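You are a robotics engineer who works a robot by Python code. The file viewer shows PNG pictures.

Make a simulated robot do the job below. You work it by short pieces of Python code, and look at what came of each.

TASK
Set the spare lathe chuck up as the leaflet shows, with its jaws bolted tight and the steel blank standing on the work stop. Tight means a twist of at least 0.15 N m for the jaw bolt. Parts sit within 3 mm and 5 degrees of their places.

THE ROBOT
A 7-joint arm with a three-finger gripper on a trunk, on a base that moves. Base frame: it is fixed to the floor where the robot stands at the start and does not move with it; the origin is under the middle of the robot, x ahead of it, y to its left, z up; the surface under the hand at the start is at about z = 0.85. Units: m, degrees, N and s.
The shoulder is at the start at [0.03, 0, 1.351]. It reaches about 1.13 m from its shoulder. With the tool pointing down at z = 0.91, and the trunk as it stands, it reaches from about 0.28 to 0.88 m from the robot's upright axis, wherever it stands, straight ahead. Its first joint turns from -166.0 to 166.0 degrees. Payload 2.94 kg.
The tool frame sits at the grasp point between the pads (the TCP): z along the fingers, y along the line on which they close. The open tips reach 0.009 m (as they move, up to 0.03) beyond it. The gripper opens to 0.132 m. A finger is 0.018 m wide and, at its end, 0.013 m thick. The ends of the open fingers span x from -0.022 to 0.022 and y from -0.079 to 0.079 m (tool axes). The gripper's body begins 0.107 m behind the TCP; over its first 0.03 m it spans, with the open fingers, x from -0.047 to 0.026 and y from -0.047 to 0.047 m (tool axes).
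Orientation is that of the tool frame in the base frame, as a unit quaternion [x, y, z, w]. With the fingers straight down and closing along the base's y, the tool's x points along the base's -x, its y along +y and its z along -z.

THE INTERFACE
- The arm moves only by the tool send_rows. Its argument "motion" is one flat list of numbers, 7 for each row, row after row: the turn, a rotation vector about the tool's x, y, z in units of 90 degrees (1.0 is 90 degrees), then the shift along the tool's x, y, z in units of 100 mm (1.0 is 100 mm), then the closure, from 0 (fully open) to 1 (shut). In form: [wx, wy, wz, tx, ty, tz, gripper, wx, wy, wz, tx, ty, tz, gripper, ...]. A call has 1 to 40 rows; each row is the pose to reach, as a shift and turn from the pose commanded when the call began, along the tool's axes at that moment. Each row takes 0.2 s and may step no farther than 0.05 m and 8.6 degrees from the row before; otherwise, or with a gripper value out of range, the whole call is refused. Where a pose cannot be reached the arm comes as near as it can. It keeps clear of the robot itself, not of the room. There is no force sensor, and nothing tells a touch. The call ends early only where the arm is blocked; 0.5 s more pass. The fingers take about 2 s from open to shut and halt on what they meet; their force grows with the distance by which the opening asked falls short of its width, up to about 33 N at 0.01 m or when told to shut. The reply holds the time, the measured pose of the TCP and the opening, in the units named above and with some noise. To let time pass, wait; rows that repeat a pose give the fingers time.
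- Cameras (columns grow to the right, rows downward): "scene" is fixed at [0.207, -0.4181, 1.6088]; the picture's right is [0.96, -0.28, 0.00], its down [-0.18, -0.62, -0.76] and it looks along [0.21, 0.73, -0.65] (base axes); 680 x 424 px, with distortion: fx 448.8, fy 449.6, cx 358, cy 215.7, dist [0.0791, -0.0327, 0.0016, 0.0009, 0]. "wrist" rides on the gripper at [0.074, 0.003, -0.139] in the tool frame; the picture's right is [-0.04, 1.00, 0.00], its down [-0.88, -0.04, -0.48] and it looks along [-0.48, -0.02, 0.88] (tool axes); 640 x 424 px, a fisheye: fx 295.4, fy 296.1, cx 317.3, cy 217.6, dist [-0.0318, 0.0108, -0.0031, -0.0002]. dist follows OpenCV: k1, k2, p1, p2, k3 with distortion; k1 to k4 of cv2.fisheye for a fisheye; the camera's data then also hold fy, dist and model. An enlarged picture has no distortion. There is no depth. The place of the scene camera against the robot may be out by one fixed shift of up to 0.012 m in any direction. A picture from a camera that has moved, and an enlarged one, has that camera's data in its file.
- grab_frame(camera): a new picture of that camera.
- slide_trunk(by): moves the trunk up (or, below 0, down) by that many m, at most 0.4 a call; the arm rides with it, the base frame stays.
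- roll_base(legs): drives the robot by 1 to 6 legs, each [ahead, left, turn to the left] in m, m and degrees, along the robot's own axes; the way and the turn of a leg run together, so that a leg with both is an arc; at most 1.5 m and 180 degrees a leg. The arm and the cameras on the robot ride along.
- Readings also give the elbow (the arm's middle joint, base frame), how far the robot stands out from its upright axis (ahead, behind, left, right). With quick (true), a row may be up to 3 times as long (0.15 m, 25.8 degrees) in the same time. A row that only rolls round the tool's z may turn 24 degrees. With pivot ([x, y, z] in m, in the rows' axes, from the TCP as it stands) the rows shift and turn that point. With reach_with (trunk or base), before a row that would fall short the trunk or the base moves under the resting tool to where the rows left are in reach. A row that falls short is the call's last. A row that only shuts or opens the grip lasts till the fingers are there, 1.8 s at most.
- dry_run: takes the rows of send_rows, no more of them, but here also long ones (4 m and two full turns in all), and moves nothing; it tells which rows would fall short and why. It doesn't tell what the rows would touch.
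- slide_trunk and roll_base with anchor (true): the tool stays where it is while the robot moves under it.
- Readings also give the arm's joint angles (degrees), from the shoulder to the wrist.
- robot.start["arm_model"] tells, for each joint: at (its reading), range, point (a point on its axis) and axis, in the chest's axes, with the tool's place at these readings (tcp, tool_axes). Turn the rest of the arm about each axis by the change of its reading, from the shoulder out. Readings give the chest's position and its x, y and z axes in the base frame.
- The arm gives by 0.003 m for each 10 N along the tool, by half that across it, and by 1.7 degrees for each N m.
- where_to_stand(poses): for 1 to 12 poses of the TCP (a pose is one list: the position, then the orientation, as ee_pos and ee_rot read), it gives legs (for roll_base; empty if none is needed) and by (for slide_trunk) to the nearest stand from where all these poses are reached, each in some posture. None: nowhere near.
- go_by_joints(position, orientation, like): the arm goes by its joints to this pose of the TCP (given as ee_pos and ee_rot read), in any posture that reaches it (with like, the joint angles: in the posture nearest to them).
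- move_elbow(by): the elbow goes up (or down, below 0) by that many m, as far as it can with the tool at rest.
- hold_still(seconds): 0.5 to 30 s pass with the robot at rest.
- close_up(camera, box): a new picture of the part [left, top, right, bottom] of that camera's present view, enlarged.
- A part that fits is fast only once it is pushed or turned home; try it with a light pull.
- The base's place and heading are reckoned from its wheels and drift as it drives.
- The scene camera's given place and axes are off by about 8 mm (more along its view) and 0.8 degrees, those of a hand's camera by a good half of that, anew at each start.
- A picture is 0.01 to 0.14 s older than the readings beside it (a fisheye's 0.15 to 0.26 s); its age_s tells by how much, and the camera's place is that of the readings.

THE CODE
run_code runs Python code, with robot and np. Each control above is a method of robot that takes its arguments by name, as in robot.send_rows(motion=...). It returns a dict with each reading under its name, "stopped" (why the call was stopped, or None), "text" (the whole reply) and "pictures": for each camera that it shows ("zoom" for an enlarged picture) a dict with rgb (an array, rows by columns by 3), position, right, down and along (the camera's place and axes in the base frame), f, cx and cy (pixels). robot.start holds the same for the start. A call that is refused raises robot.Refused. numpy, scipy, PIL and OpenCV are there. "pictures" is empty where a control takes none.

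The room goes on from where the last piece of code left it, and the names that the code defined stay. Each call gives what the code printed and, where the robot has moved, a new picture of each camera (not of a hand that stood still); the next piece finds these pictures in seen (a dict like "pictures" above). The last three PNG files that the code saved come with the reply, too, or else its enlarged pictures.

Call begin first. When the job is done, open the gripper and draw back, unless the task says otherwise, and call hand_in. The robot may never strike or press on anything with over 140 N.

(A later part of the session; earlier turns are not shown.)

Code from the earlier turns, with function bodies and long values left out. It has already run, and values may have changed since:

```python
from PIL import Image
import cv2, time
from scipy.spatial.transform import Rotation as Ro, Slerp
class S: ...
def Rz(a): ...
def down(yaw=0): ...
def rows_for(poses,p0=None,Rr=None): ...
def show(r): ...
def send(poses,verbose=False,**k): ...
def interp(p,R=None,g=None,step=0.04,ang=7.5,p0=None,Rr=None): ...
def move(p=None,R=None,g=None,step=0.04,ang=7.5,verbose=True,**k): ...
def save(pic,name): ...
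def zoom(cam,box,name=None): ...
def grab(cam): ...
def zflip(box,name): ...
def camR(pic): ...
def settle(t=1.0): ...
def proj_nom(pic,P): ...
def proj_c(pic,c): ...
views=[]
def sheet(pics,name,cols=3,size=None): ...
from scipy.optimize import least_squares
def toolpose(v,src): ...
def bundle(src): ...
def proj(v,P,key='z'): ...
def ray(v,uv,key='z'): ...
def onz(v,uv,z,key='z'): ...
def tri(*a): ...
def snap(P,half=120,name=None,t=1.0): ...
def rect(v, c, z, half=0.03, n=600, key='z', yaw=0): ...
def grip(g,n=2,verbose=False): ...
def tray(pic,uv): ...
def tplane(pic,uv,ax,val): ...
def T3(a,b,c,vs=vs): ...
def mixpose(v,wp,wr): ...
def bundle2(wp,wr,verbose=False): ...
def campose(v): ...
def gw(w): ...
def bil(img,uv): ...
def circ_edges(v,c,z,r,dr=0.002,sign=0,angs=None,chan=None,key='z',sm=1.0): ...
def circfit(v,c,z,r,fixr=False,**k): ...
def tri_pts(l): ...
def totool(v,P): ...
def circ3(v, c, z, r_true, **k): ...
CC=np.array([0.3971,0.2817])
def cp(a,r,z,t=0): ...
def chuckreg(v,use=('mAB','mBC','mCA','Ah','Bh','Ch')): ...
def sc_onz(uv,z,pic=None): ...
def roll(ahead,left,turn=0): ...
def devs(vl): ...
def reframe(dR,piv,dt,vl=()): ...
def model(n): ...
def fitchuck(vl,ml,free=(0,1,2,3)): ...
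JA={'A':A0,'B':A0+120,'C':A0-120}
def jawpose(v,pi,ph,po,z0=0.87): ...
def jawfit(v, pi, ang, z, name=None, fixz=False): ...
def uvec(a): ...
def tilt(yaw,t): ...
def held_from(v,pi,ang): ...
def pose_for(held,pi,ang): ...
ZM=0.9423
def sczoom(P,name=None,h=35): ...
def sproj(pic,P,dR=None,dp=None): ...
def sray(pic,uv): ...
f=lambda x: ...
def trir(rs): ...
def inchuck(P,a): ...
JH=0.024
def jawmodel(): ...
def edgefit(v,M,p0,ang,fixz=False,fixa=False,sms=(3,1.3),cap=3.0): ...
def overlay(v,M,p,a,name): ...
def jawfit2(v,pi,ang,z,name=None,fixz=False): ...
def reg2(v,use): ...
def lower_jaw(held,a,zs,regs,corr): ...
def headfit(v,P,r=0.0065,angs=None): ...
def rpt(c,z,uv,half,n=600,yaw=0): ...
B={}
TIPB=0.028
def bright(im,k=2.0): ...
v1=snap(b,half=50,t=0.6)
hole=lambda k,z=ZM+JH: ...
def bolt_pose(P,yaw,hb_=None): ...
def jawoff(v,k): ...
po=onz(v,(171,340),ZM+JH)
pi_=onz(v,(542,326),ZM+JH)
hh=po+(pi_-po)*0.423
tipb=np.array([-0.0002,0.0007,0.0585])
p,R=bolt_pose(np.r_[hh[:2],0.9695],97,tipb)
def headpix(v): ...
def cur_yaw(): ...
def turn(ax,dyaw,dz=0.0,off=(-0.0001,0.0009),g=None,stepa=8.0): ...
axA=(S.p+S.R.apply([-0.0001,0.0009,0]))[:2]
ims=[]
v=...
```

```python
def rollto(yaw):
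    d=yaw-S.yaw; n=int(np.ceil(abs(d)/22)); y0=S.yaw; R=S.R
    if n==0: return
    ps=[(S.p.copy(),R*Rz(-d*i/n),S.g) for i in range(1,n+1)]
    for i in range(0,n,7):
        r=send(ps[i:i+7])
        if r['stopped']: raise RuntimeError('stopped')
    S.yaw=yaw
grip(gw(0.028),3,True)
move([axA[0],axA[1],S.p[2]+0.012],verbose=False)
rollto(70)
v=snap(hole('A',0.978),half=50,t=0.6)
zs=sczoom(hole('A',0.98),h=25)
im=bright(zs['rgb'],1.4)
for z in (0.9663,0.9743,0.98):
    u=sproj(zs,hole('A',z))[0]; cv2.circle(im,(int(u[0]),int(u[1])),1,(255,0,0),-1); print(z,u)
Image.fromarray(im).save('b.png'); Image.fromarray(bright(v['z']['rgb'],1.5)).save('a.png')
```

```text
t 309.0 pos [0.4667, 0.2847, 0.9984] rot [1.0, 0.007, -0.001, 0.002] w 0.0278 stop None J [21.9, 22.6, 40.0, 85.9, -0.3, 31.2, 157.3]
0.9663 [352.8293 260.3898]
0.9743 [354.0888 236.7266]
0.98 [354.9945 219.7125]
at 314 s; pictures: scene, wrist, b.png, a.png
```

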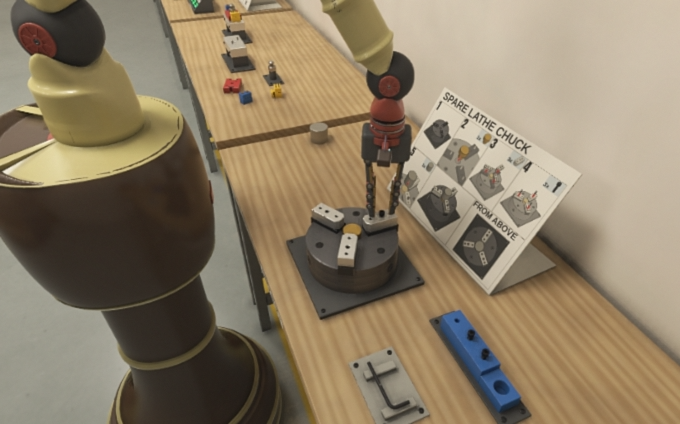

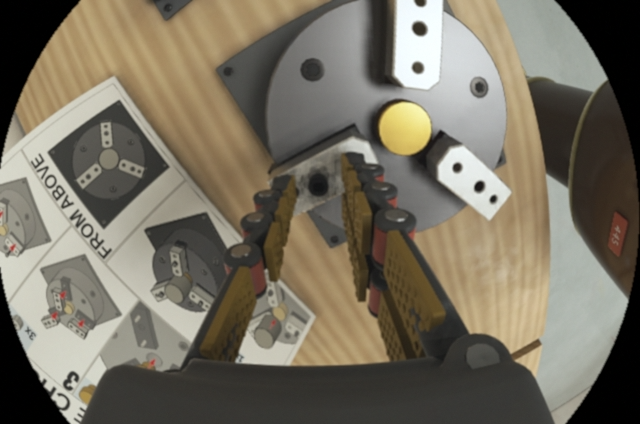

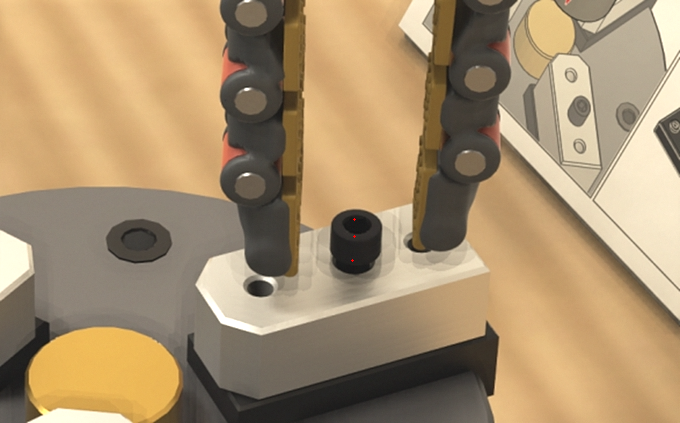

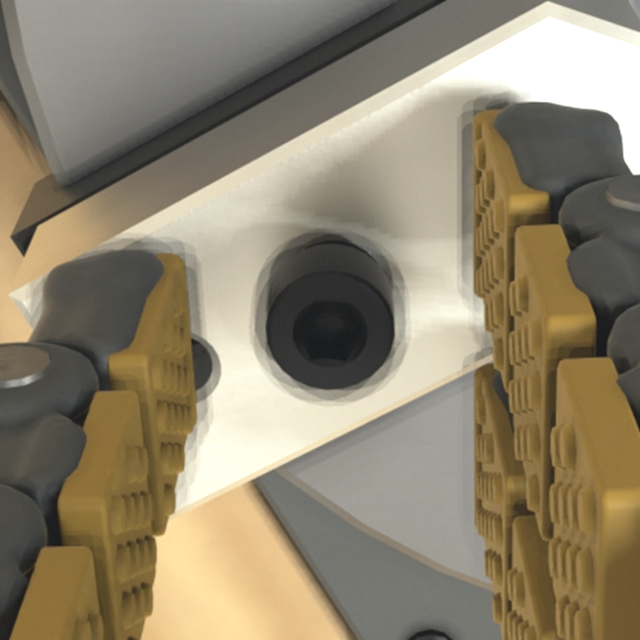

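```python
def head_z(k,name=None):
    zs=sczoom(hole(k,0.976),h=25); g=zs['rgb'].astype(float).mean(2)
    a=np.radians(np.arange(0,360,5)); ring=np.c_[np.cos(a),np.sin(a),0*a]*0.0061
    c=sproj(zs,hole(k,0.976))[0]; col=g[:,int(round(c[0]))-3:int(round(c[0]))+5].mean(1)
    i=int(c[1]); dark=np.median(col[i-4:i+8])
    while col[i]<dark+30 and i>10: i-=1
    hi=np.median(col[i-6:i-2]); th=(hi+col[i+4])/2; j=i+4
    while col[j]<th: j-=1
    row=j+(col[j]-th)/(col[j]-col[j+1])
    zz=np.array([0.97,0.985]); rows=[sproj(zs,ring+hole(k,z))[:,1].min() for z in zz]
    z=zz[0]+(row-rows[0])/(rows[1]-rows[0])*(zz[1]-zz[0])
    if name: Image.fromarray(bright(zs['rgb'],1.4)).save(name)
    return z,zs
def bolt_center(v,k,z):
    X,r,e=circfit(v,hole(k,z),z,0.0063,dr=0.001,sign=1,angs=np.arange(-100,101,8)+cur_yaw(),fixr=True); return X
zh,_=head_z('A'); print(zh, bolt_center(v,'A',zh))
def stroke(k,ax,zh,y0,dyaw,pitch,parts=3,depth=0.0068,seatz=ZM+JH+0.008):
    rollto(y0); R=down(y0); o=R.apply([-0.0001,0.0009,0])
    move([ax[0]-o[0],ax[1]-o[1],zh-depth+0.0275],R,step=0.005,verbose=False)
    r=grip(1.0,3); print('w',r['grip_width'])
    vs_=[snap(S.p-[0,0,0.02],half=50,t=0.5)]
    for i in range(parts):
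        dz=max(pitch*dyaw/parts/360,seatz-depth+0.0275-S.p[2]); dz=min(dz,0)
        turn(ax,dyaw/parts,dz=dz)
        v=snap(S.p-[0,0,0.02],half=50,t=0.5); d=devs([v])[0]; print(round(S.yaw,1),S.p,d.round(2),v['r']['grip_width'],v['r']['joint angles'][6]); vs_.append(v)
    sheet([bright(v['z']['rgb'][160:480,160:480],1.8) for v in vs_],'a.png',cols=min(len(vs_),5))
    return vs_
def letgo(ax,look=70):
    grip(gw(0.028),3); move([ax[0],ax[1],S.p[2]+0.010],verbose=False); rollto(look); settle(0.5)
vs_=stroke('A',axA,zh,143,-326,0.00125)
letgo(axA); zh,_=head_z('A','b.png'); print(zh)
```

```text
0.9784408309918022 [0.4655 0.2907 0.9784]
w 0.0113
34.3 [0.4655 0.2888 0.9988] [ 2.33 -4.84  0.86  0.12  0.07 -0.27] 0.0113 -56.6
-74.3 [0.4642 0.2895 0.9984] [ 2.1  -5.   -0.52  0.11 -0.09 -0.39] 0.0113 52.1
-183.0 [0.4652 0.2905 0.998 ] [ 1.89 -4.    1.33  0.02 -0.27 -0.58] 0.0113 161.2
0.9772859335554216
at 335 s; pictures: scene, wrist, a.png, b.png
```

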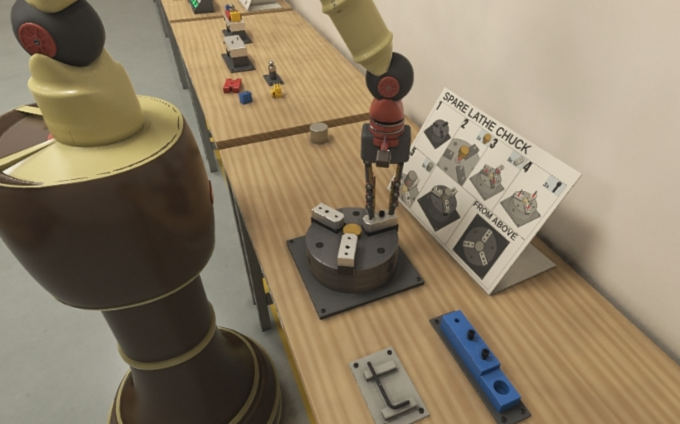

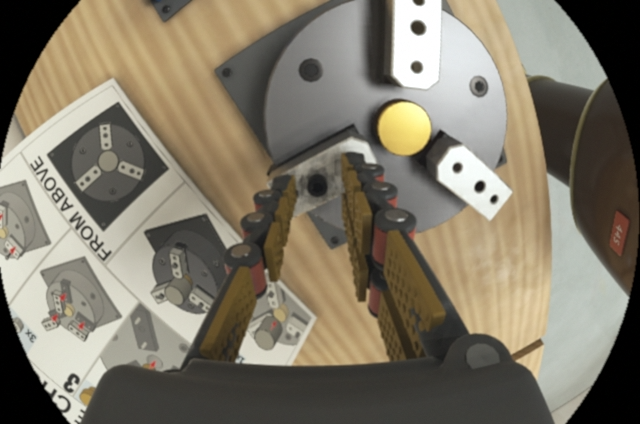

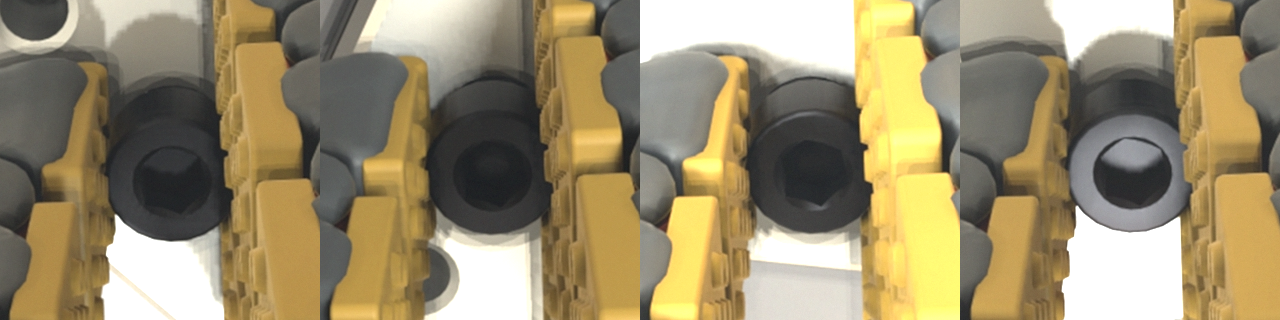

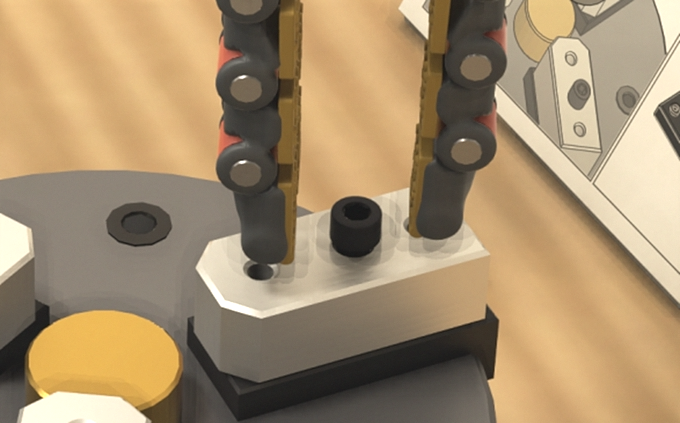

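```python
allv=[]
for s_ in range(2):
    vs_=stroke('A',axA,zh,143,-326,0.00125); allv+=vs_
    letgo(axA); zh,_=head_z('A','b.png'); print('head z',zh)
sheet([bright(v['z']['rgb'][160:480,160:480],1.8) for v in allv],'a.png',cols=4)
```

```text
w 0.0115
34.3 [0.4655 0.2888 0.9976] [ 1.95 -3.93  1.08  0.31 -0.05 -0.42] 0.0113 -56.7
-74.3 [0.4642 0.2895 0.9972] [ 3.01 -4.75  0.71 -0.2  -0.01 -0.45] 0.0113 52.9
-183.0 [0.4652 0.2905 0.9969] [ 1.44 -5.36  0.95 -0.02 -0.12 -0.35] 0.0113 160.8
head z 0.9761654340797584
w 0.0115
34.3 [0.4655 0.2888 0.9965] [ 1.59 -5.    0.02  0.25 -0.01 -0.27] 0.0111 -57.0
-74.3 [0.4642 0.2895 0.9961] [ 2.21 -4.36  0.35  0.21  0.1  -0.23] 0.0111 51.9
-183.0 [0.4652 0.2905 0.9957] [ 1.98 -5.32  0.61  0.07  0.   -0.31] 0.0111 160.8
head z 0.9749507561823804
at 378 s; pictures: scene, wrist, b.png, a.png
```

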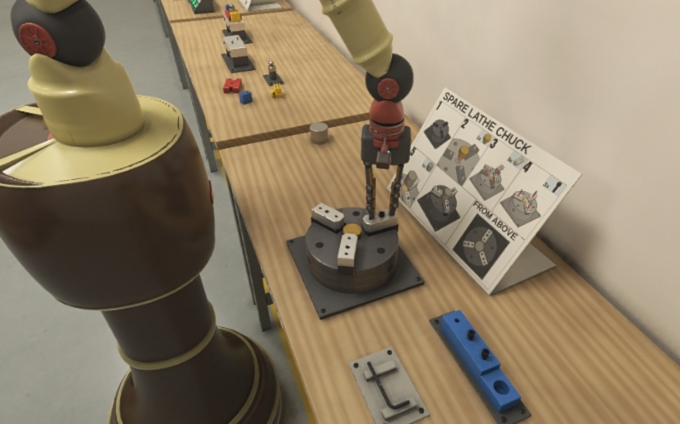

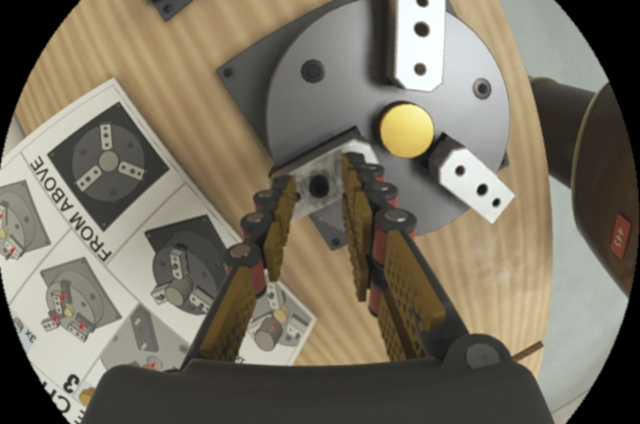

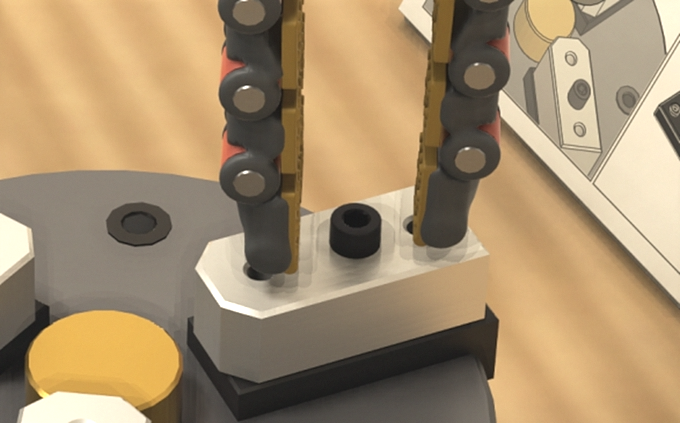

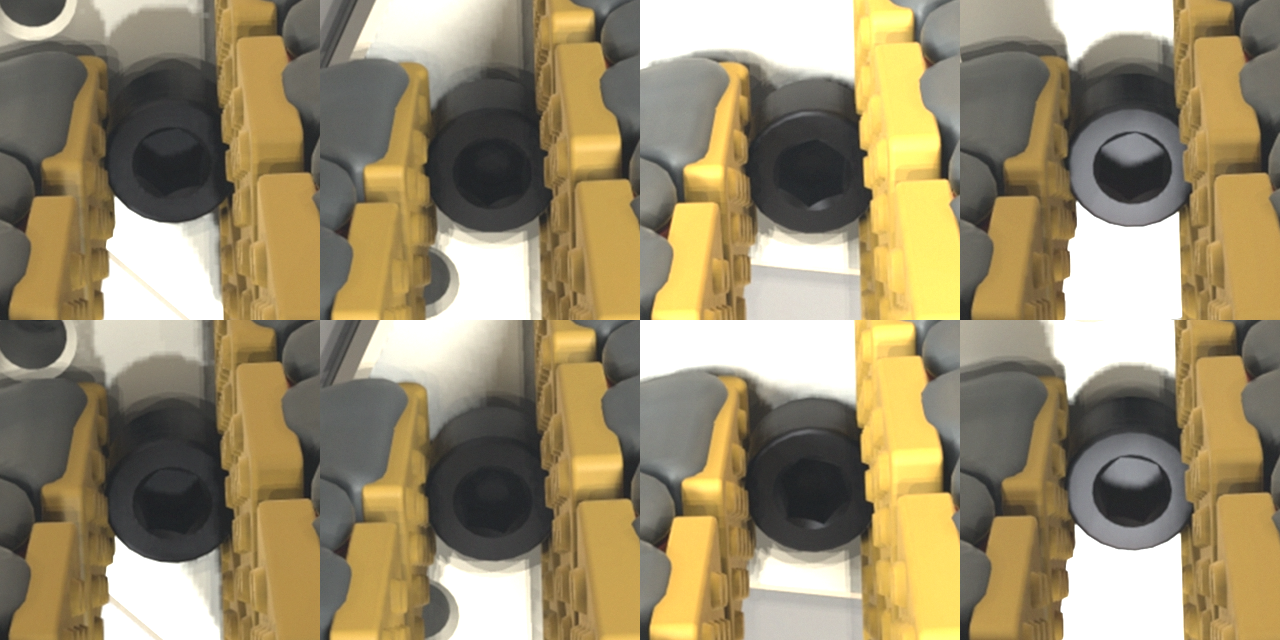

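```python
def rays_full(pic,uv):
    x=(uv[:,0]-pic['cx'])/pic['f']; y=(uv[:,1]-pic['cy'])/pic['fy']; td=np.hypot(x,y); th=td.copy(); k=pic['dist']
    for _ in range(10): th=td/(1+k[0]*th**2+k[1]*th**4+k[2]*th**6+k[3]*th**8)
    return np.c_[x/td*np.sin(th),y/td*np.sin(th),np.cos(th)]
MASK=np.zeros((424,640),np.uint8); cv2.circle(MASK,(317,217),300,255,-1)
cv2.fillPoly(MASK,[np.array([(60,424),(90,350),(170,345),(205,235),(255,160),(320,140),(385,140),(430,215),(520,325),(560,370),(580,424)])],0)
def relpose(v1,v2):
    g1=cv2.cvtColor(v1['full']['rgb'],cv2.COLOR_RGB2GRAY); g2=cv2.cvtColor(v2['full']['rgb'],cv2.COLOR_RGB2GRAY)
    g2=np.clip(g2*(g1[MASK>0].mean()/g2[MASK>0].mean()),0,255).astype(np.uint8)
    p1=cv2.goodFeaturesToTrack(g1,300,0.02,7,mask=MASK,blockSize=5)
    p2,st,er=cv2.calcOpticalFlowPyrLK(g1,g2,p1,None,winSize=(15,15),maxLevel=2,criteria=(3,50,0.001))
    ok=st[:,0]==1; p1=p1[ok,0].astype(float); p2=p2[ok,0].astype(float)
    pc,Rc=campose(v1); d=Rc.apply(rays_full(v1['full'],p1)); dz=np.minimum(d[:,2],-0.05)
    t=(0.848-pc[2])/dz; X=pc+d*t[:,None]
    for z,rad in ((0.9325,0.1),):
        t2=(0.945-pc[2])/dz; X2=pc+d*t2[:,None]; m=np.hypot(*(X2[:,:2]-CC).T)<0.11; X[m]=X2[m]
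    xx=Rz(-7.2).apply(X-np.r_[CC,0])[:,0]; keep=(xx>-0.19)&(xx<0.45)
    X=X[keep]; p2=p2[keep]; piv=v1['cmd'][0]
    def f(x):
        dR=Ro.from_rotvec(x[:3]); return (proj_c(v1['full'],(dR*Rc).inv().apply(X-(piv+dR.apply(pc-piv)+x[3:])))-p2).ravel()
    s=least_squares(f,np.zeros(6),loss='cauchy',f_scale=0.15,x_scale=0.001)
    return np.r_[np.degrees(s.x[:3]),s.x[3:]*1000,len(X),np.median(np.abs(s.fun))]
for i in range(4): print(i,relpose(allv[i],allv[4+i]).round(2))
vs_=stroke('A',axA,zh,143,-326,0.00125)
for i in range(4): print(i,relpose(allv[i],vs_[i]).round(2),relpose(allv[4+i],vs_[i]).round(2))
```

```text
0 [ 0.19  0.2   0.13  1.22 -0.86 -2.66 86.    0.15]
1 [ 0.02  0.02  0.13 -0.34 -0.29 -2.31 91.    0.09]
2 [  0.37   0.09   0.26   0.05  -0.1   -2.08 117.     0.07]
3 [-0.01  0.17  0.04  0.39 -0.13 -1.59 82.    0.05]
w 0.012
34.3 [0.4655 0.2888 0.9953] [ 2.4  -4.99  1.61  0.01 -0.03 -0.28] 0.0112 -56.5
-74.3 [0.4642 0.2895 0.995 ] [ 2.06 -4.94  1.67  0.09  0.02 -0.41] 0.0112 52.1
-183.0 [0.4652 0.2905 0.995 ] [ 1.63 -4.6   2.19  0.06 -0.   -0.26] 0.0112 160.9
0 [ 0.42  0.19 -0.02  1.49 -1.28 -3.02 86.    0.2 ] [ 0.23  0.05 -0.16  0.43 -0.41 -0.28 87.    0.06]
1 [-0.18  0.04  0.08 -0.37 -0.16 -2.46 91.    0.09] [-0.19  0.03 -0.05 -0.01  0.12 -0.08 86.    0.06]
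2 [  0.31   0.06   0.07  -0.03  -0.08  -2.2  117.     0.06] [ -0.05  -0.03  -0.19  -0.08   0.01  -0.14 116.     0.03]
3 [-0.02  0.22  0.1   0.29  0.02 -1.58 82.    0.05] [-0.02  0.05  0.06 -0.09  0.19  0.01 82.    0.02]
at 394 s; pictures: scene, wrist, a.png
```

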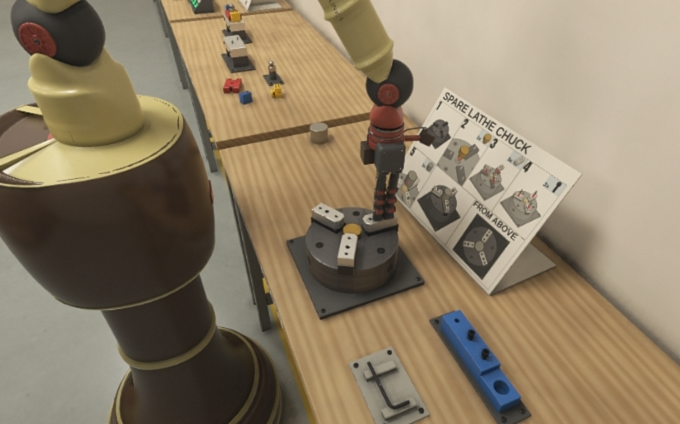

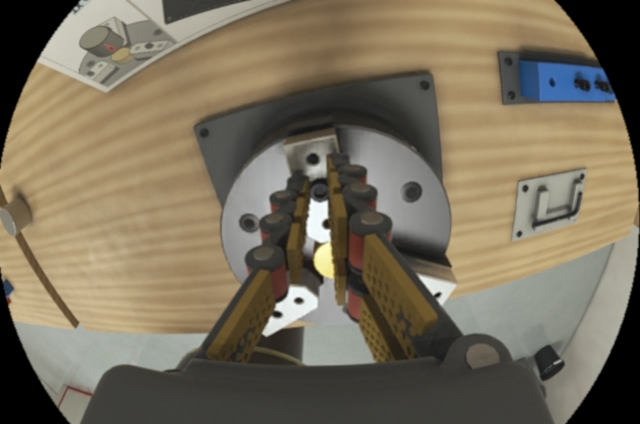

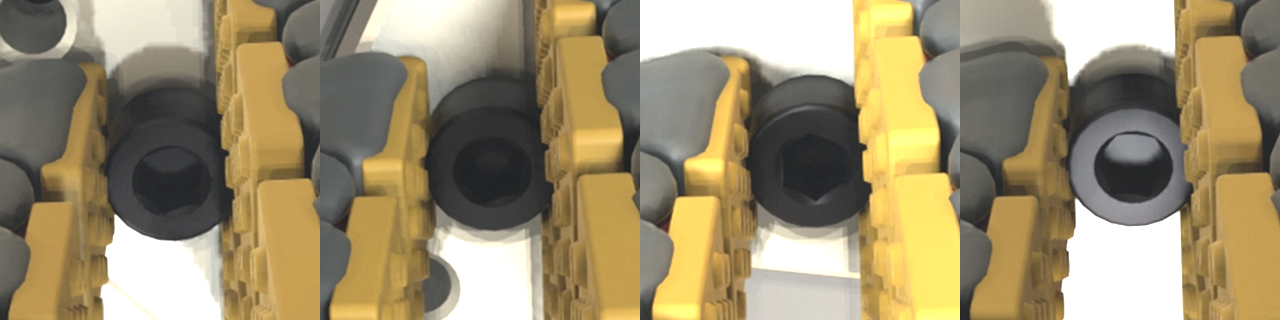

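```python
allv+=vs_
zs=sczoom(hole('A',0.976),h=25); Image.fromarray(bright(zs['rgb'],1.4)).save('c.png')
letgo(axA); zh,_=head_z('A','b.png'); print('head z',zh)
v=snap(hole('A',0.974),half=50,t=0); Image.fromarray(bright(v['z']['rgb'],1.5)).save('a.png')
```

```text
head z 0.9742902496426529
at 400 s; pictures: scene, wrist, c.png, b.png, a.png
```

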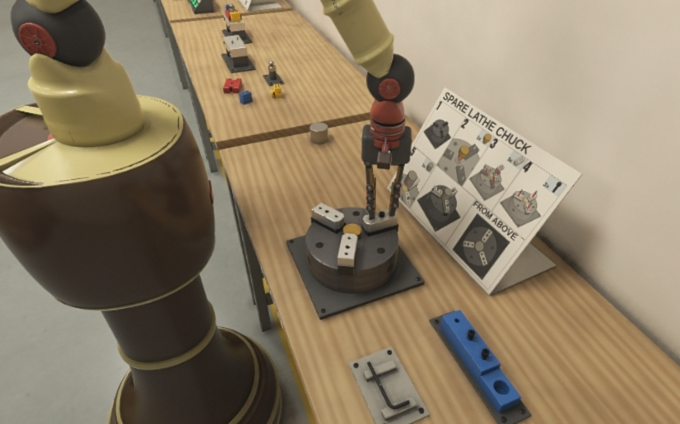

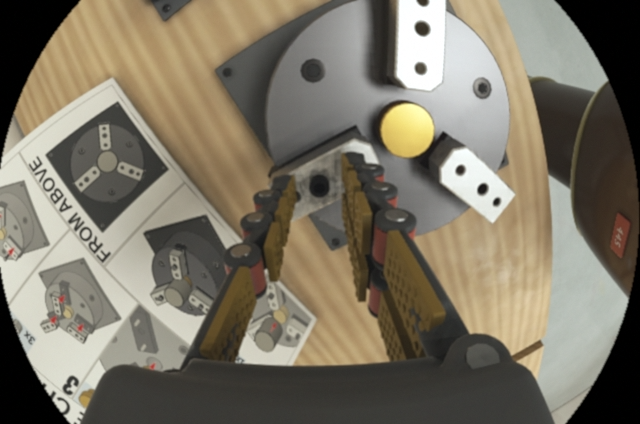

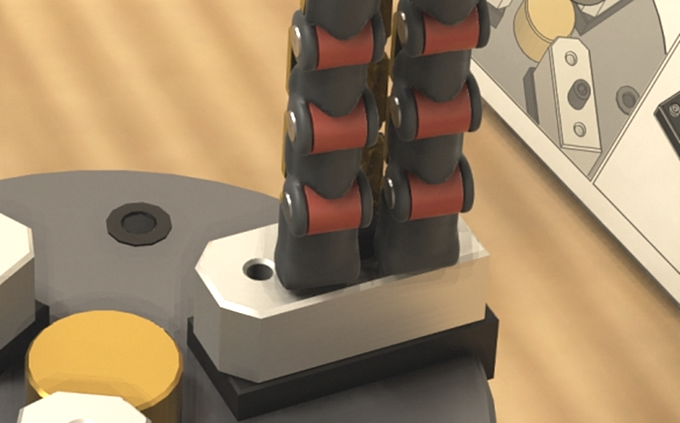

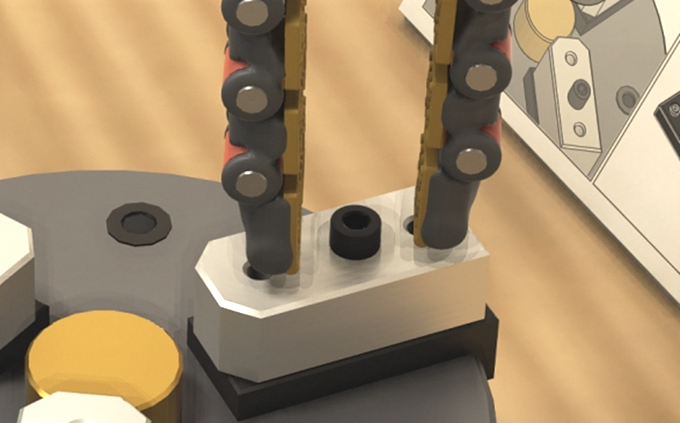

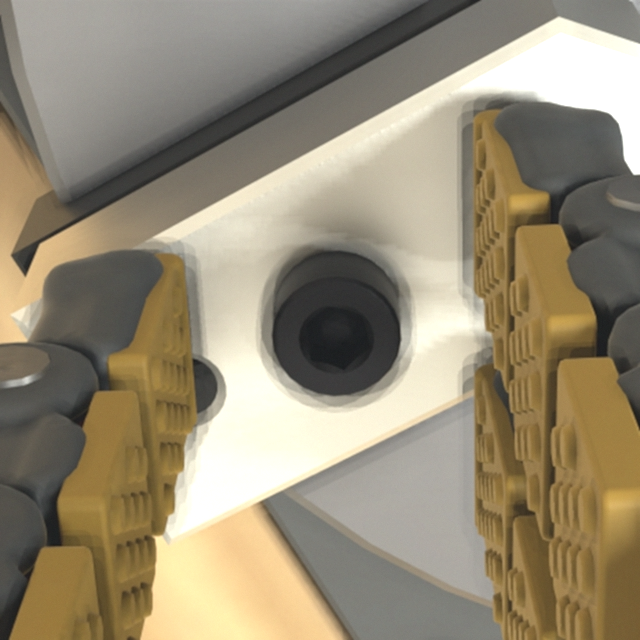

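```python
def hexview(k,z=0.9743,n=4,c=None,t=0.0):
    v=snap(hole(k,z),half=50,t=t); ims=[v['z']['rgb'].astype(np.float32)]
    u,w=proj(v,hole(k,z),'full')[0]; 
    for i in range(n-1):
        ims.append(zoom('wrist',[u-50,w-50,u+50,w+50])['rgb'].astype(np.float32))
    v['z']=dict(v['z']); v['z']['rgb']=np.mean(ims,0).astype(np.float32)
    X,r,e=circfit(v,hole(k,z),z,0.0036,dr=0.0012,sign=1,fixr=True,sm=2.0)
    im=rect(v,X,z,half=0.008,n=320).mean(2); m=im[100:220,100:220]; lo,hi=np.percentile(m,1),np.percentile(m,99)
    im=np.clip((im-lo)/(hi-lo)*230,0,255).astype(np.uint8); v['hex']=np.dstack([im]*3); v['X']=X
    return v
v0=hexview('A')
seq=[v0]
R=down(70); o=R.apply([-0.0001,0.0009,0]); axA2=np.array([0.4656,0.2900])
move([axA2[0]-o[0],axA2[1]-o[1],0.9980],R,step=0.005,verbose=False)
turn(axA2,-2); turn(axA2,2)
grip(1.0,3)
v=hexview('A',t=0.5); seq.append(v); print(v['r']['grip_width'])
for d in [-2,-3,-5,-10,-10,-15]:
    r=turn(axA2,d); 
    p,R=S.p,S.R; print('immediately',((Ro.from_quat(r['ee_rot'])*R.inv()).as_rotvec(degrees=True)).round(2),r['joint angles'][6],end=' ')
    v=hexview('A',t=0.5); seq.append(v); print(S.yaw,devs([v])[0].round(2),v['r']['grip_width'],v['r']['joint angles'][6])
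sheet([v['hex'] for v in seq],'a.png',cols=4)
```

```text
0.0101
immediately [-0.06  0.09  0.08] -90.1 68.0 [ 1.9  -5.25  0.9  -0.12  0.14 -0.14] 0.0101 -89.8
immediately [-0.03  0.25  0.25] -87.4 65.0 [ 1.13 -5.    1.31 -0.04  0.28  0.1 ] 0.0101 -87.1
immediately [0. 0. 0.] -82.3 60.0 [ 1.68 -5.71  0.96 -0.05 -0.06 -0.26] 0.0104 -82.1
immediately [0.21 0.1  0.16] -73.0 50.0 [ 1.19 -5.16  0.65  0.24  0.07  0.06] 0.0113 -72.8
immediately [-0.15  0.07 -0.12] -61.8 40.0 [ 0.02 -6.26  1.27 -0.04  0.1  -0.17] 0.0122 -61.7
immediately [-0.07  0.34 -0.04] -46.8 25.0 [ 0.14 -5.03  1.58 -0.15  0.27 -0.09] 0.0124 -46.7
at 411 s; pictures: scene, wrist, a.png
```

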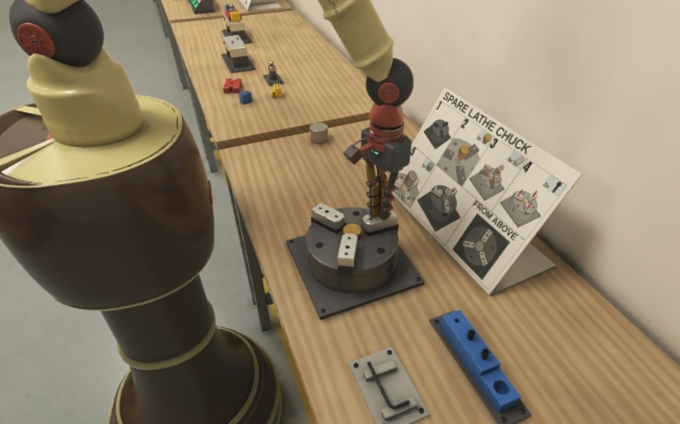

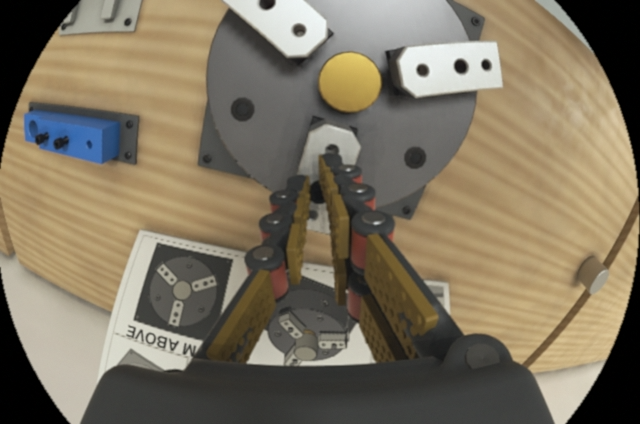

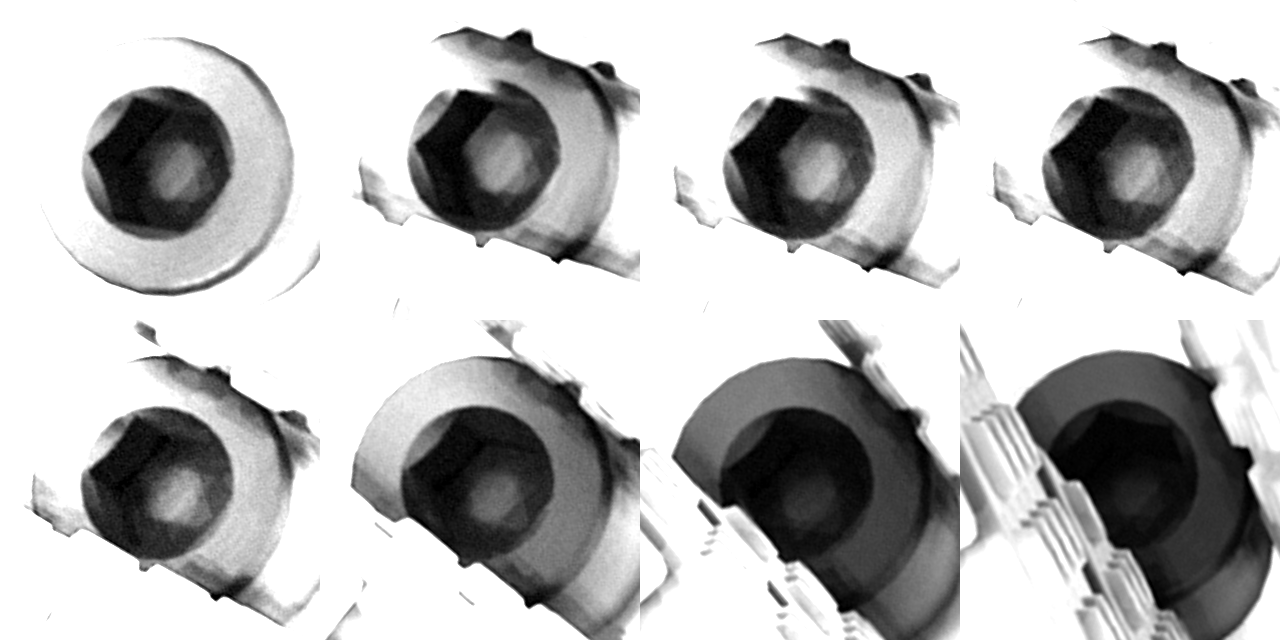

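```python
grip(gw(0.028),3); move(S.p+[0,0,0.06],step=0.015,verbose=False)
def bolt_in_tool(v):
    # head centre and tip edge, in the tool frame
    vt=dict(cmd=(np.zeros(3),Ro.identity()),z=v['z'])
    X,r,e=circfit(vt,[0,0.0009],0.0195,0.0036,dr=0.0012,sign=1,fixr=True,sm=2.0); return X,e
def pick_bolt(n):
    b=B[n]
    move([0.52,0.10,1.06],down(97),verbose=False); S.yaw=97.0
    move([b[0],b[1],0.99],verbose=False); move([b[0],b[1],b[2]+0.012+TIPB],step=0.015,verbose=False)
    v=snap(b,half=50)
    X,r,e=circfit(v,b,b[2],0.0064,dr=0.0015,sign=1,angs=np.arange(-90,91,8)+97,fixr=True,chan=[0,0,1]); print('head',X,(X-b)*1000,e)
    if np.linalg.norm(X-b)>0.002 or e>0.15: save(v['z'],'a.png'); return None
    o=S.R.apply([0,0.0008,0]); move([X[0]-o[0],X[1]-o[1],0.9280],step=0.006,verbose=False)
    v1=snap(b,half=50,t=0.5); r=grip(1.0,4); print('w',r['grip_width'])
    move(S.p+[0,0,0.045],step=0.004,verbose=False); move(S.p+[0,0,0.03],step=0.015)
    v3=snap(S.p-[0,0,0.02],half=50)
    sheet([bright(x['z']['rgb'],1.5) for x in (v,v1,v3)],'a.png'); print(bolt_in_tool(v3)); return v3
v3=pick_bolt('b2')
```

```text
head [0.5421 0.0071 0.9083] [0.3819 1.9823 0.    ] 0.0441176387561016
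at 420 s; pictures: scene, wrist, a.png
```

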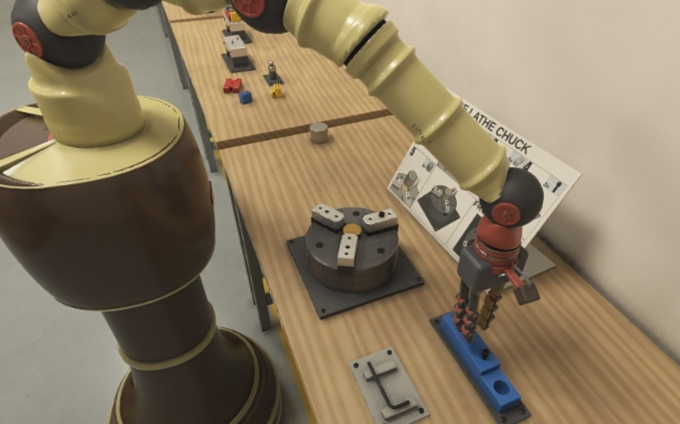

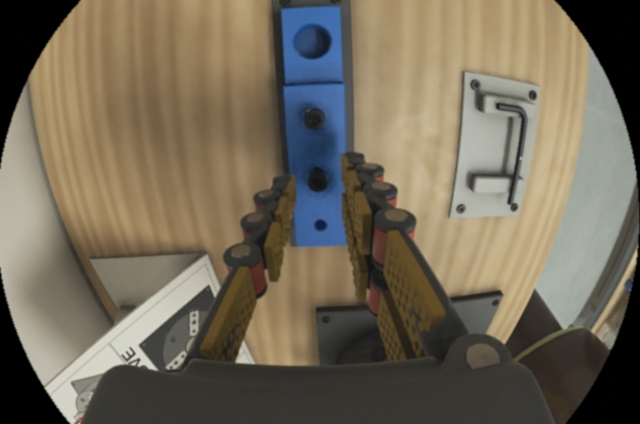

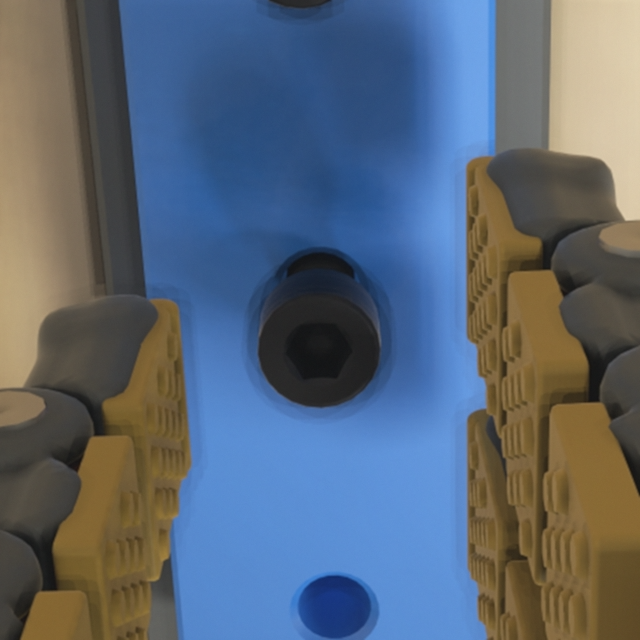

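```python
def head3(v,b,yaw):
    X,r,e=circfit(v,b,b[2],0.0064,dr=0.002,sign=1,angs=np.arange(-95,96,5)+yaw,fixr=False,chan=[0,0,1])
    X,r,e=circfit(v,X,b[2],r,dr=0.0006,sign=1,angs=np.arange(-95,96,5)+yaw,fixr=False,chan=[0,0,1]); return X,r,e
print('ref',head3(v1,B['b3'],97) if False else '')
b=B['b2']; print(devs([views[-1]]),head3(views[-1],b,97))
move([b[0]+0.0011,b[1]+0.001,0.9290],step=0.006,verbose=False)
v=snap(b,half=50,t=0.6); X,r,e=head3(v,b,97); print(X,r,e,totool(v,X),devs([v]))
save(v['z'],'a.png')
```

```text
ref 
[[ 0.332  -6.652  -0.5076 -0.1408  0.0886 -0.1704]] (array([0.5421, 0.0069, 0.9083]), np.float64(0.0065346622789730704), np.float64(0.028291639574782625))
[0.5414 0.006  0.9083] 0.0065231056477614135 0.01985436392260096 [-0.0001  0.0013  0.0207] [[ 1.5422 -6.0578  0.7977 -0.123   0.127  -0.1738]]
at 422 s; pictures: scene, wrist, a.png
```

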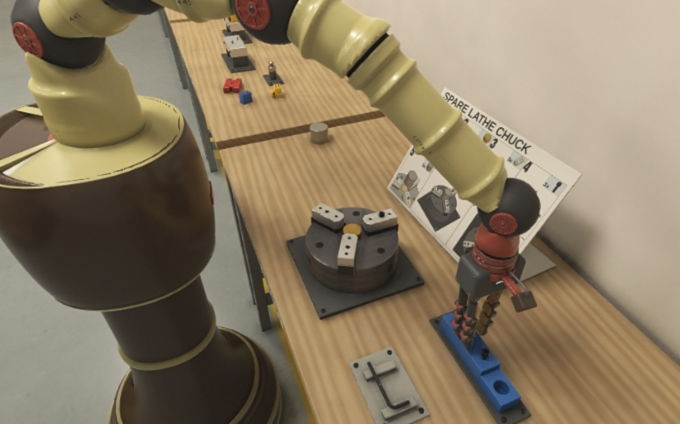

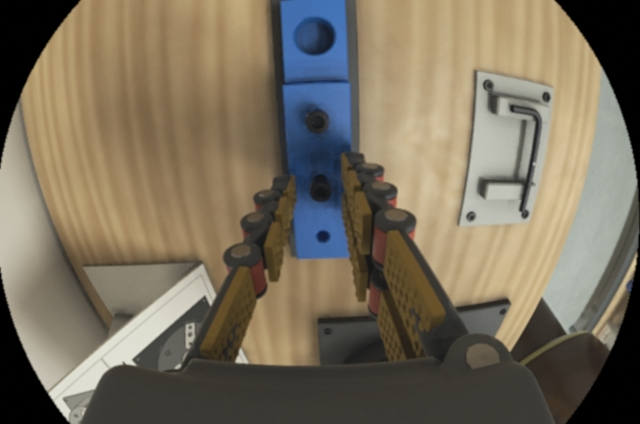

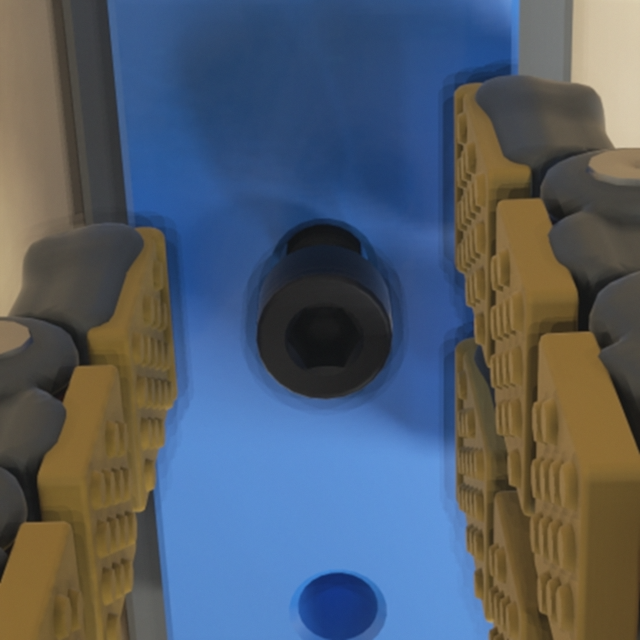

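```python
def take_bolt():
    r=grip(1.0,4); print('w',r['grip_width'])
    move(S.p+[0,0,0.045],step=0.004,verbose=False); move(S.p+[0,0,0.03],step=0.015)
    v3=snap(S.p-[0,0,0.02],half=50); print(bolt_in_tool(v3)); return v3
v3=take_bolt()
move([0.52,0.08,1.07],verbose=False)
k='B'; ya=JA[k]-90+90
p,R=bolt_pose(hole(k,1.0),127,tipb); move(p,R,verbose=False); S.yaw=127.0
p,R=bolt_pose(hole(k,0.974),127,tipb); move(p,R,step=0.008)
v=snap(hole(k),half=50); sheet([bright(v3['z']['rgb'],1.5),bright(v['z']['rgb'],1.2)],'a.png',cols=2)
zs=sczoom(hole(k,0.98),'b.png'); print(sproj(zs,[hole(k,z) for z in (0.9663,0.974)]))
print(proj(v,[hole(k),cp(JA[k],0.0434,ZM+JH),cp(JA[k],0.0888,ZM+JH)]))
```

```text
w 0.0113
t 427.7 pos [0.5431, 0.0024, 1.0054] rot [0.748, -0.663, 0.0, 0.001] w 0.0113 stop None J [39.6, 53.5, 20.3, 51.5, -0.1, 54.5, -136.4]
(array([0.0003, 0.0012, 0.0195]), np.float64(0.1630285569978998))
t 433.8 pos [0.3582, 0.3313, 1.0339] rot [0.894, -0.449, 0.001, -0.002] w 0.0113 stop None J [21.8, 7.0, 43.2, 104.9, 0.4, 24.7, -148.8]
[[345.9453 238.9577]
 [345.1327 222.7115]]
[[320.2655 334.0588]
 [310.8693 113.6003]
 [326.4893 480.085 ]]
at 435 s; pictures: scene, wrist, a.png, b.png
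```

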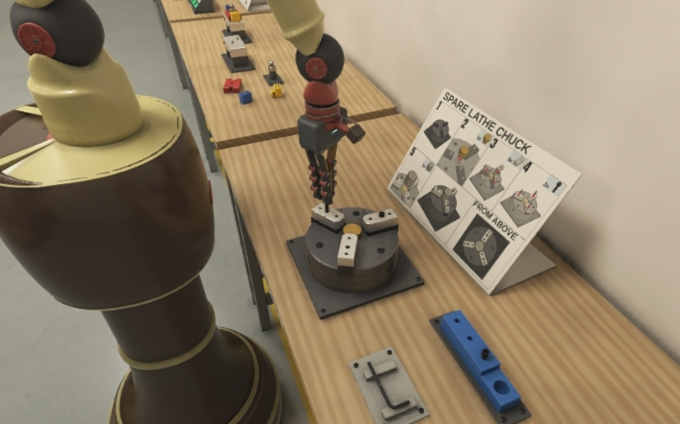

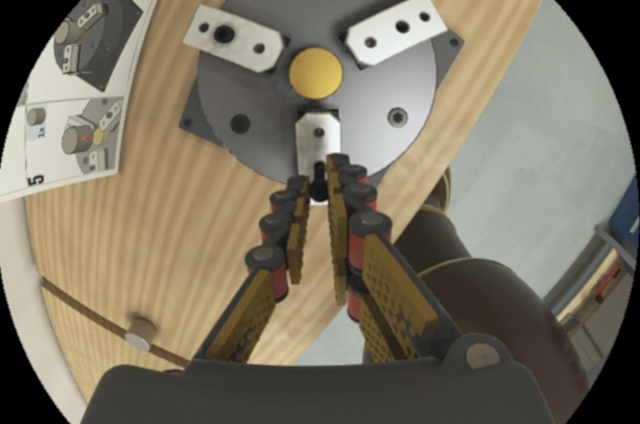

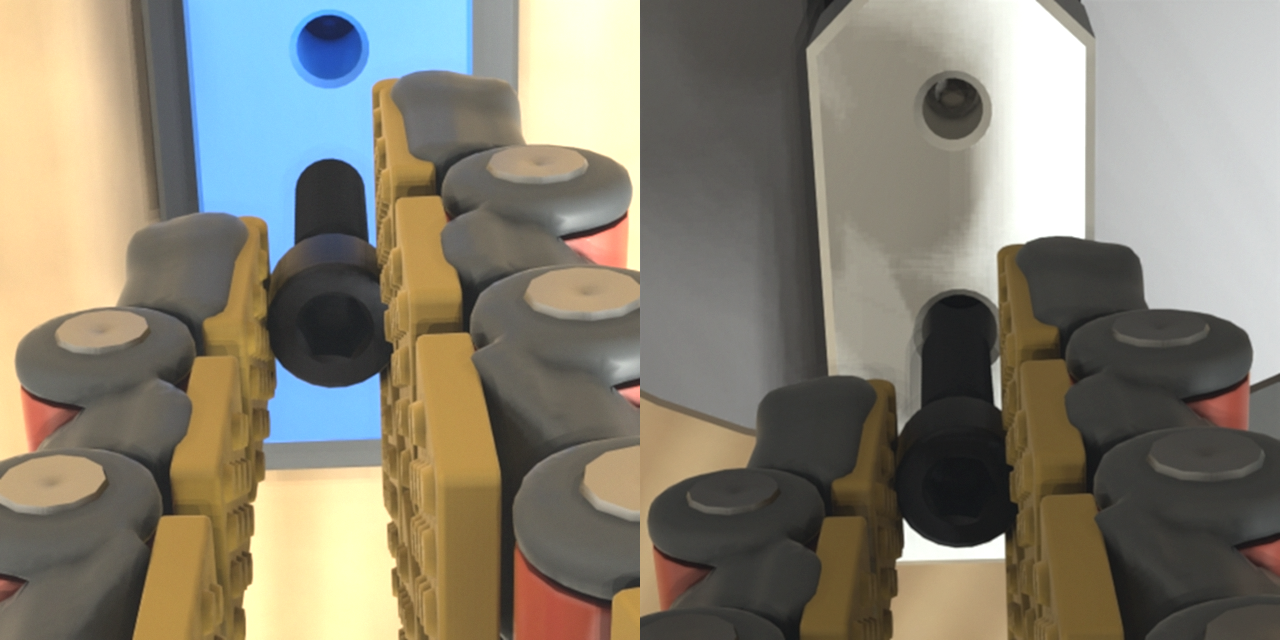

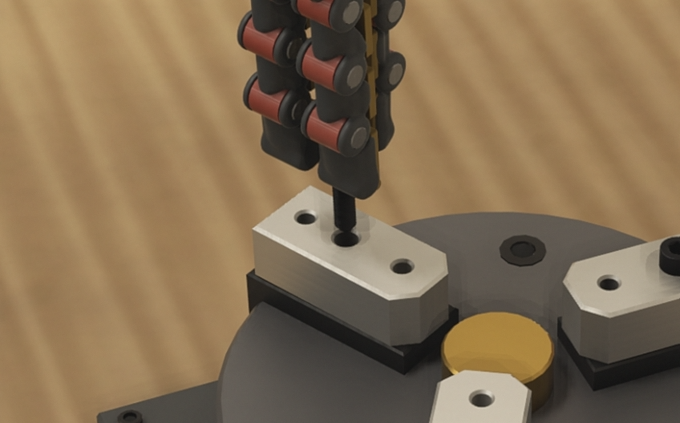

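```python
def insert_bolt(k,zc):
    for z in [1.02,1.008,zc+0.002,zc-0.002]:
        move([S.p[0],S.p[1],z],step=0.003,verbose=False)
        v=snap(S.p-[0,0,0.02],half=50,t=0.5); d=devs([v])[0]; print(z,d.round(2),bolt_in_tool(v)[0])
        if d[2]>4 and z>zc: print('blocked'); save(v['z'],'a.png'); return False
    return True
k='B'; axB=(S.p+S.R.apply([-0.0001,0.0009,0]))[:2]; print(axB,hole(k))
if insert_bolt(k,1.001):
    ims=[]
    for i in range(3):
        turn(axB,-103,dz=-0.00035)
        v=snap(S.p-[0,0,0.02],half=50,t=0.5); d=devs([v])[0]; print(S.yaw,S.p,d.round(2),v['r']['grip_width'],v['r']['joint angles'][6]); ims.append(bright(v['z']['rgb'][160:480,160:480],1.8))
    sheet(ims,'a.png')
    letgo(axB,79); zh,_=head_z(k,'b.png'); print('head z',zh)
```

```text
[0.3549 0.3369] [0.355  0.3371 0.9663]
1.02 [ 2.77 -5.75  1.4   0.13 -0.09 -0.29] [0.     0.0008 0.0195]
1.008 [ 2.22 -5.85  0.87  0.07 -0.11 -0.34] [0.0001 0.0008 0.0195]
1.003 [ 2.22 -4.86  0.76  0.15 -0.11 -0.33] [0.0001 0.0008 0.0195]
0.9989999999999999 [ 2.74 -4.41  2.81  0.01 -0.1  -0.28] [0.0001 0.0007 0.0195]
24.0 [0.3552 0.3361 0.9986] [ 3.11 -5.19  1.95 -0.22  0.07 -0.29] 0.0113 -45.1
-79.0 [0.354  0.3369 0.9983] [ 1.72 -4.82  2.36 -0.19  0.11 -0.46] 0.0113 57.9
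-182.0 [0.355  0.3378 0.998 ] [ 2.03 -5.09  2.57 -0.31  0.08 -0.36] 0.0113 161.3
head z 0.9790427173382233
at 458 s; pictures: scene, wrist, a.png, b.png
```

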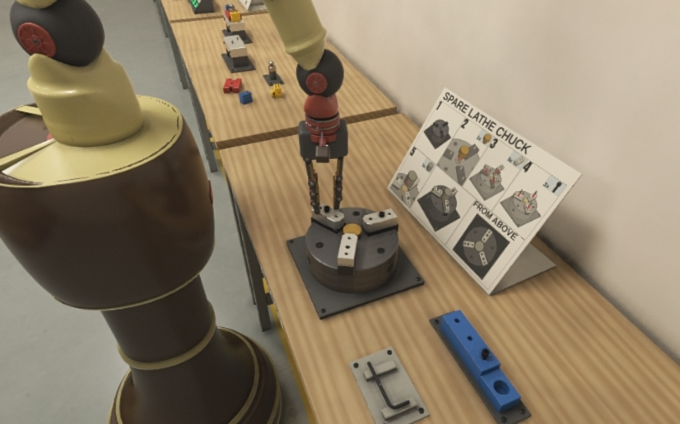

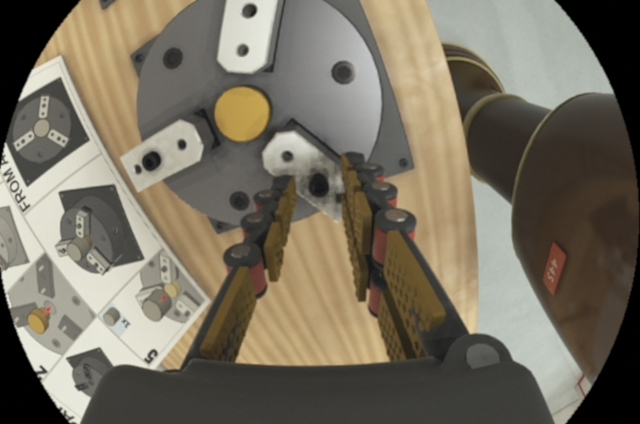

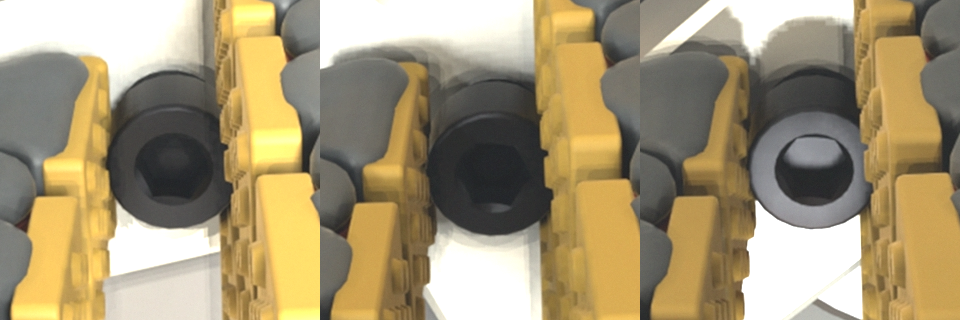

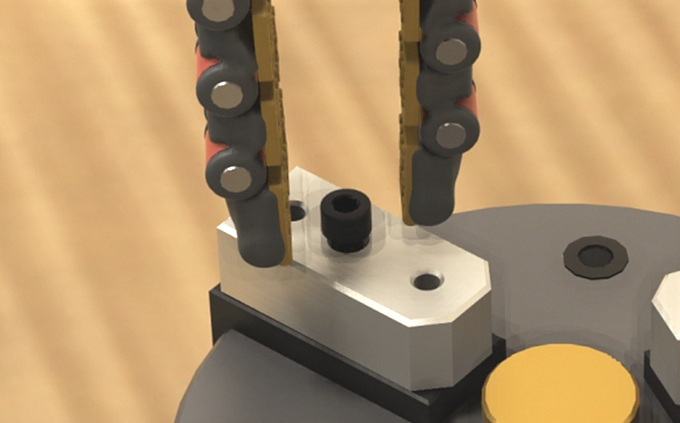

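```python
def stroke(k,ax,zh,y0,dyaw,pitch=0.00125,parts=3,zmin=0.9972):
    rollto(y0); R=down(y0); o=R.apply([-0.0001,0.0009,0])
    move([ax[0]-o[0],ax[1]-o[1],max(zh+0.0207,zmin)],R,step=0.005,verbose=False)
    r=grip(1.0,3)
    vs_=[snap(S.p-[0,0,0.02],half=50,t=0.5)]; W=[r['grip_width']]
    for i in range(parts):
        dz=min(max(pitch*dyaw/parts/360,zmin-S.p[2]),0)
        turn(ax,dyaw/parts,dz=dz)
        v=snap(S.p-[0,0,0.02],half=50,t=0.5); d=devs([v])[0]; W.append((v['r']['grip_width'],round(float(d[2]),1),round(float(d[5]),2))); vs_.append(v)
    print(W); return vs_
allv=[]
for s_ in range(3):
    allv+=stroke(k,axB,zh,143,-326)
    letgo(axB,79); z2,_=head_z(k,'b.png'); print('head z',z2,zh-z2); sank=zh-z2; zh=z2
    if sank<0.0008: break
sheet([bright(v['z']['rgb'][160:480,160:480],1.8) for v in allv],'a.png',cols=4)
```

```text
[0.0112, (0.0112, -0.2, -0.42), (0.0112, 0.5, -0.41), (0.0112, -0.3, -0.29)]
head z 0.9778453451428835 0.0011973721953398853
[0.0112, (0.0112, 0.7, -0.35), (0.0112, 0.6, -0.38), (0.0112, -0.3, -0.39)]
head z 0.9766851957668939 0.0011601493759895165
[0.0116, (0.0113, 0.7, -0.71), (0.0113, -0.8, -0.53), (0.0113, -0.1, -0.39)]
head z 0.9756204650014038 0.001064730765490185
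at 522 s; pictures: scene, wrist, b.png, a.png
```

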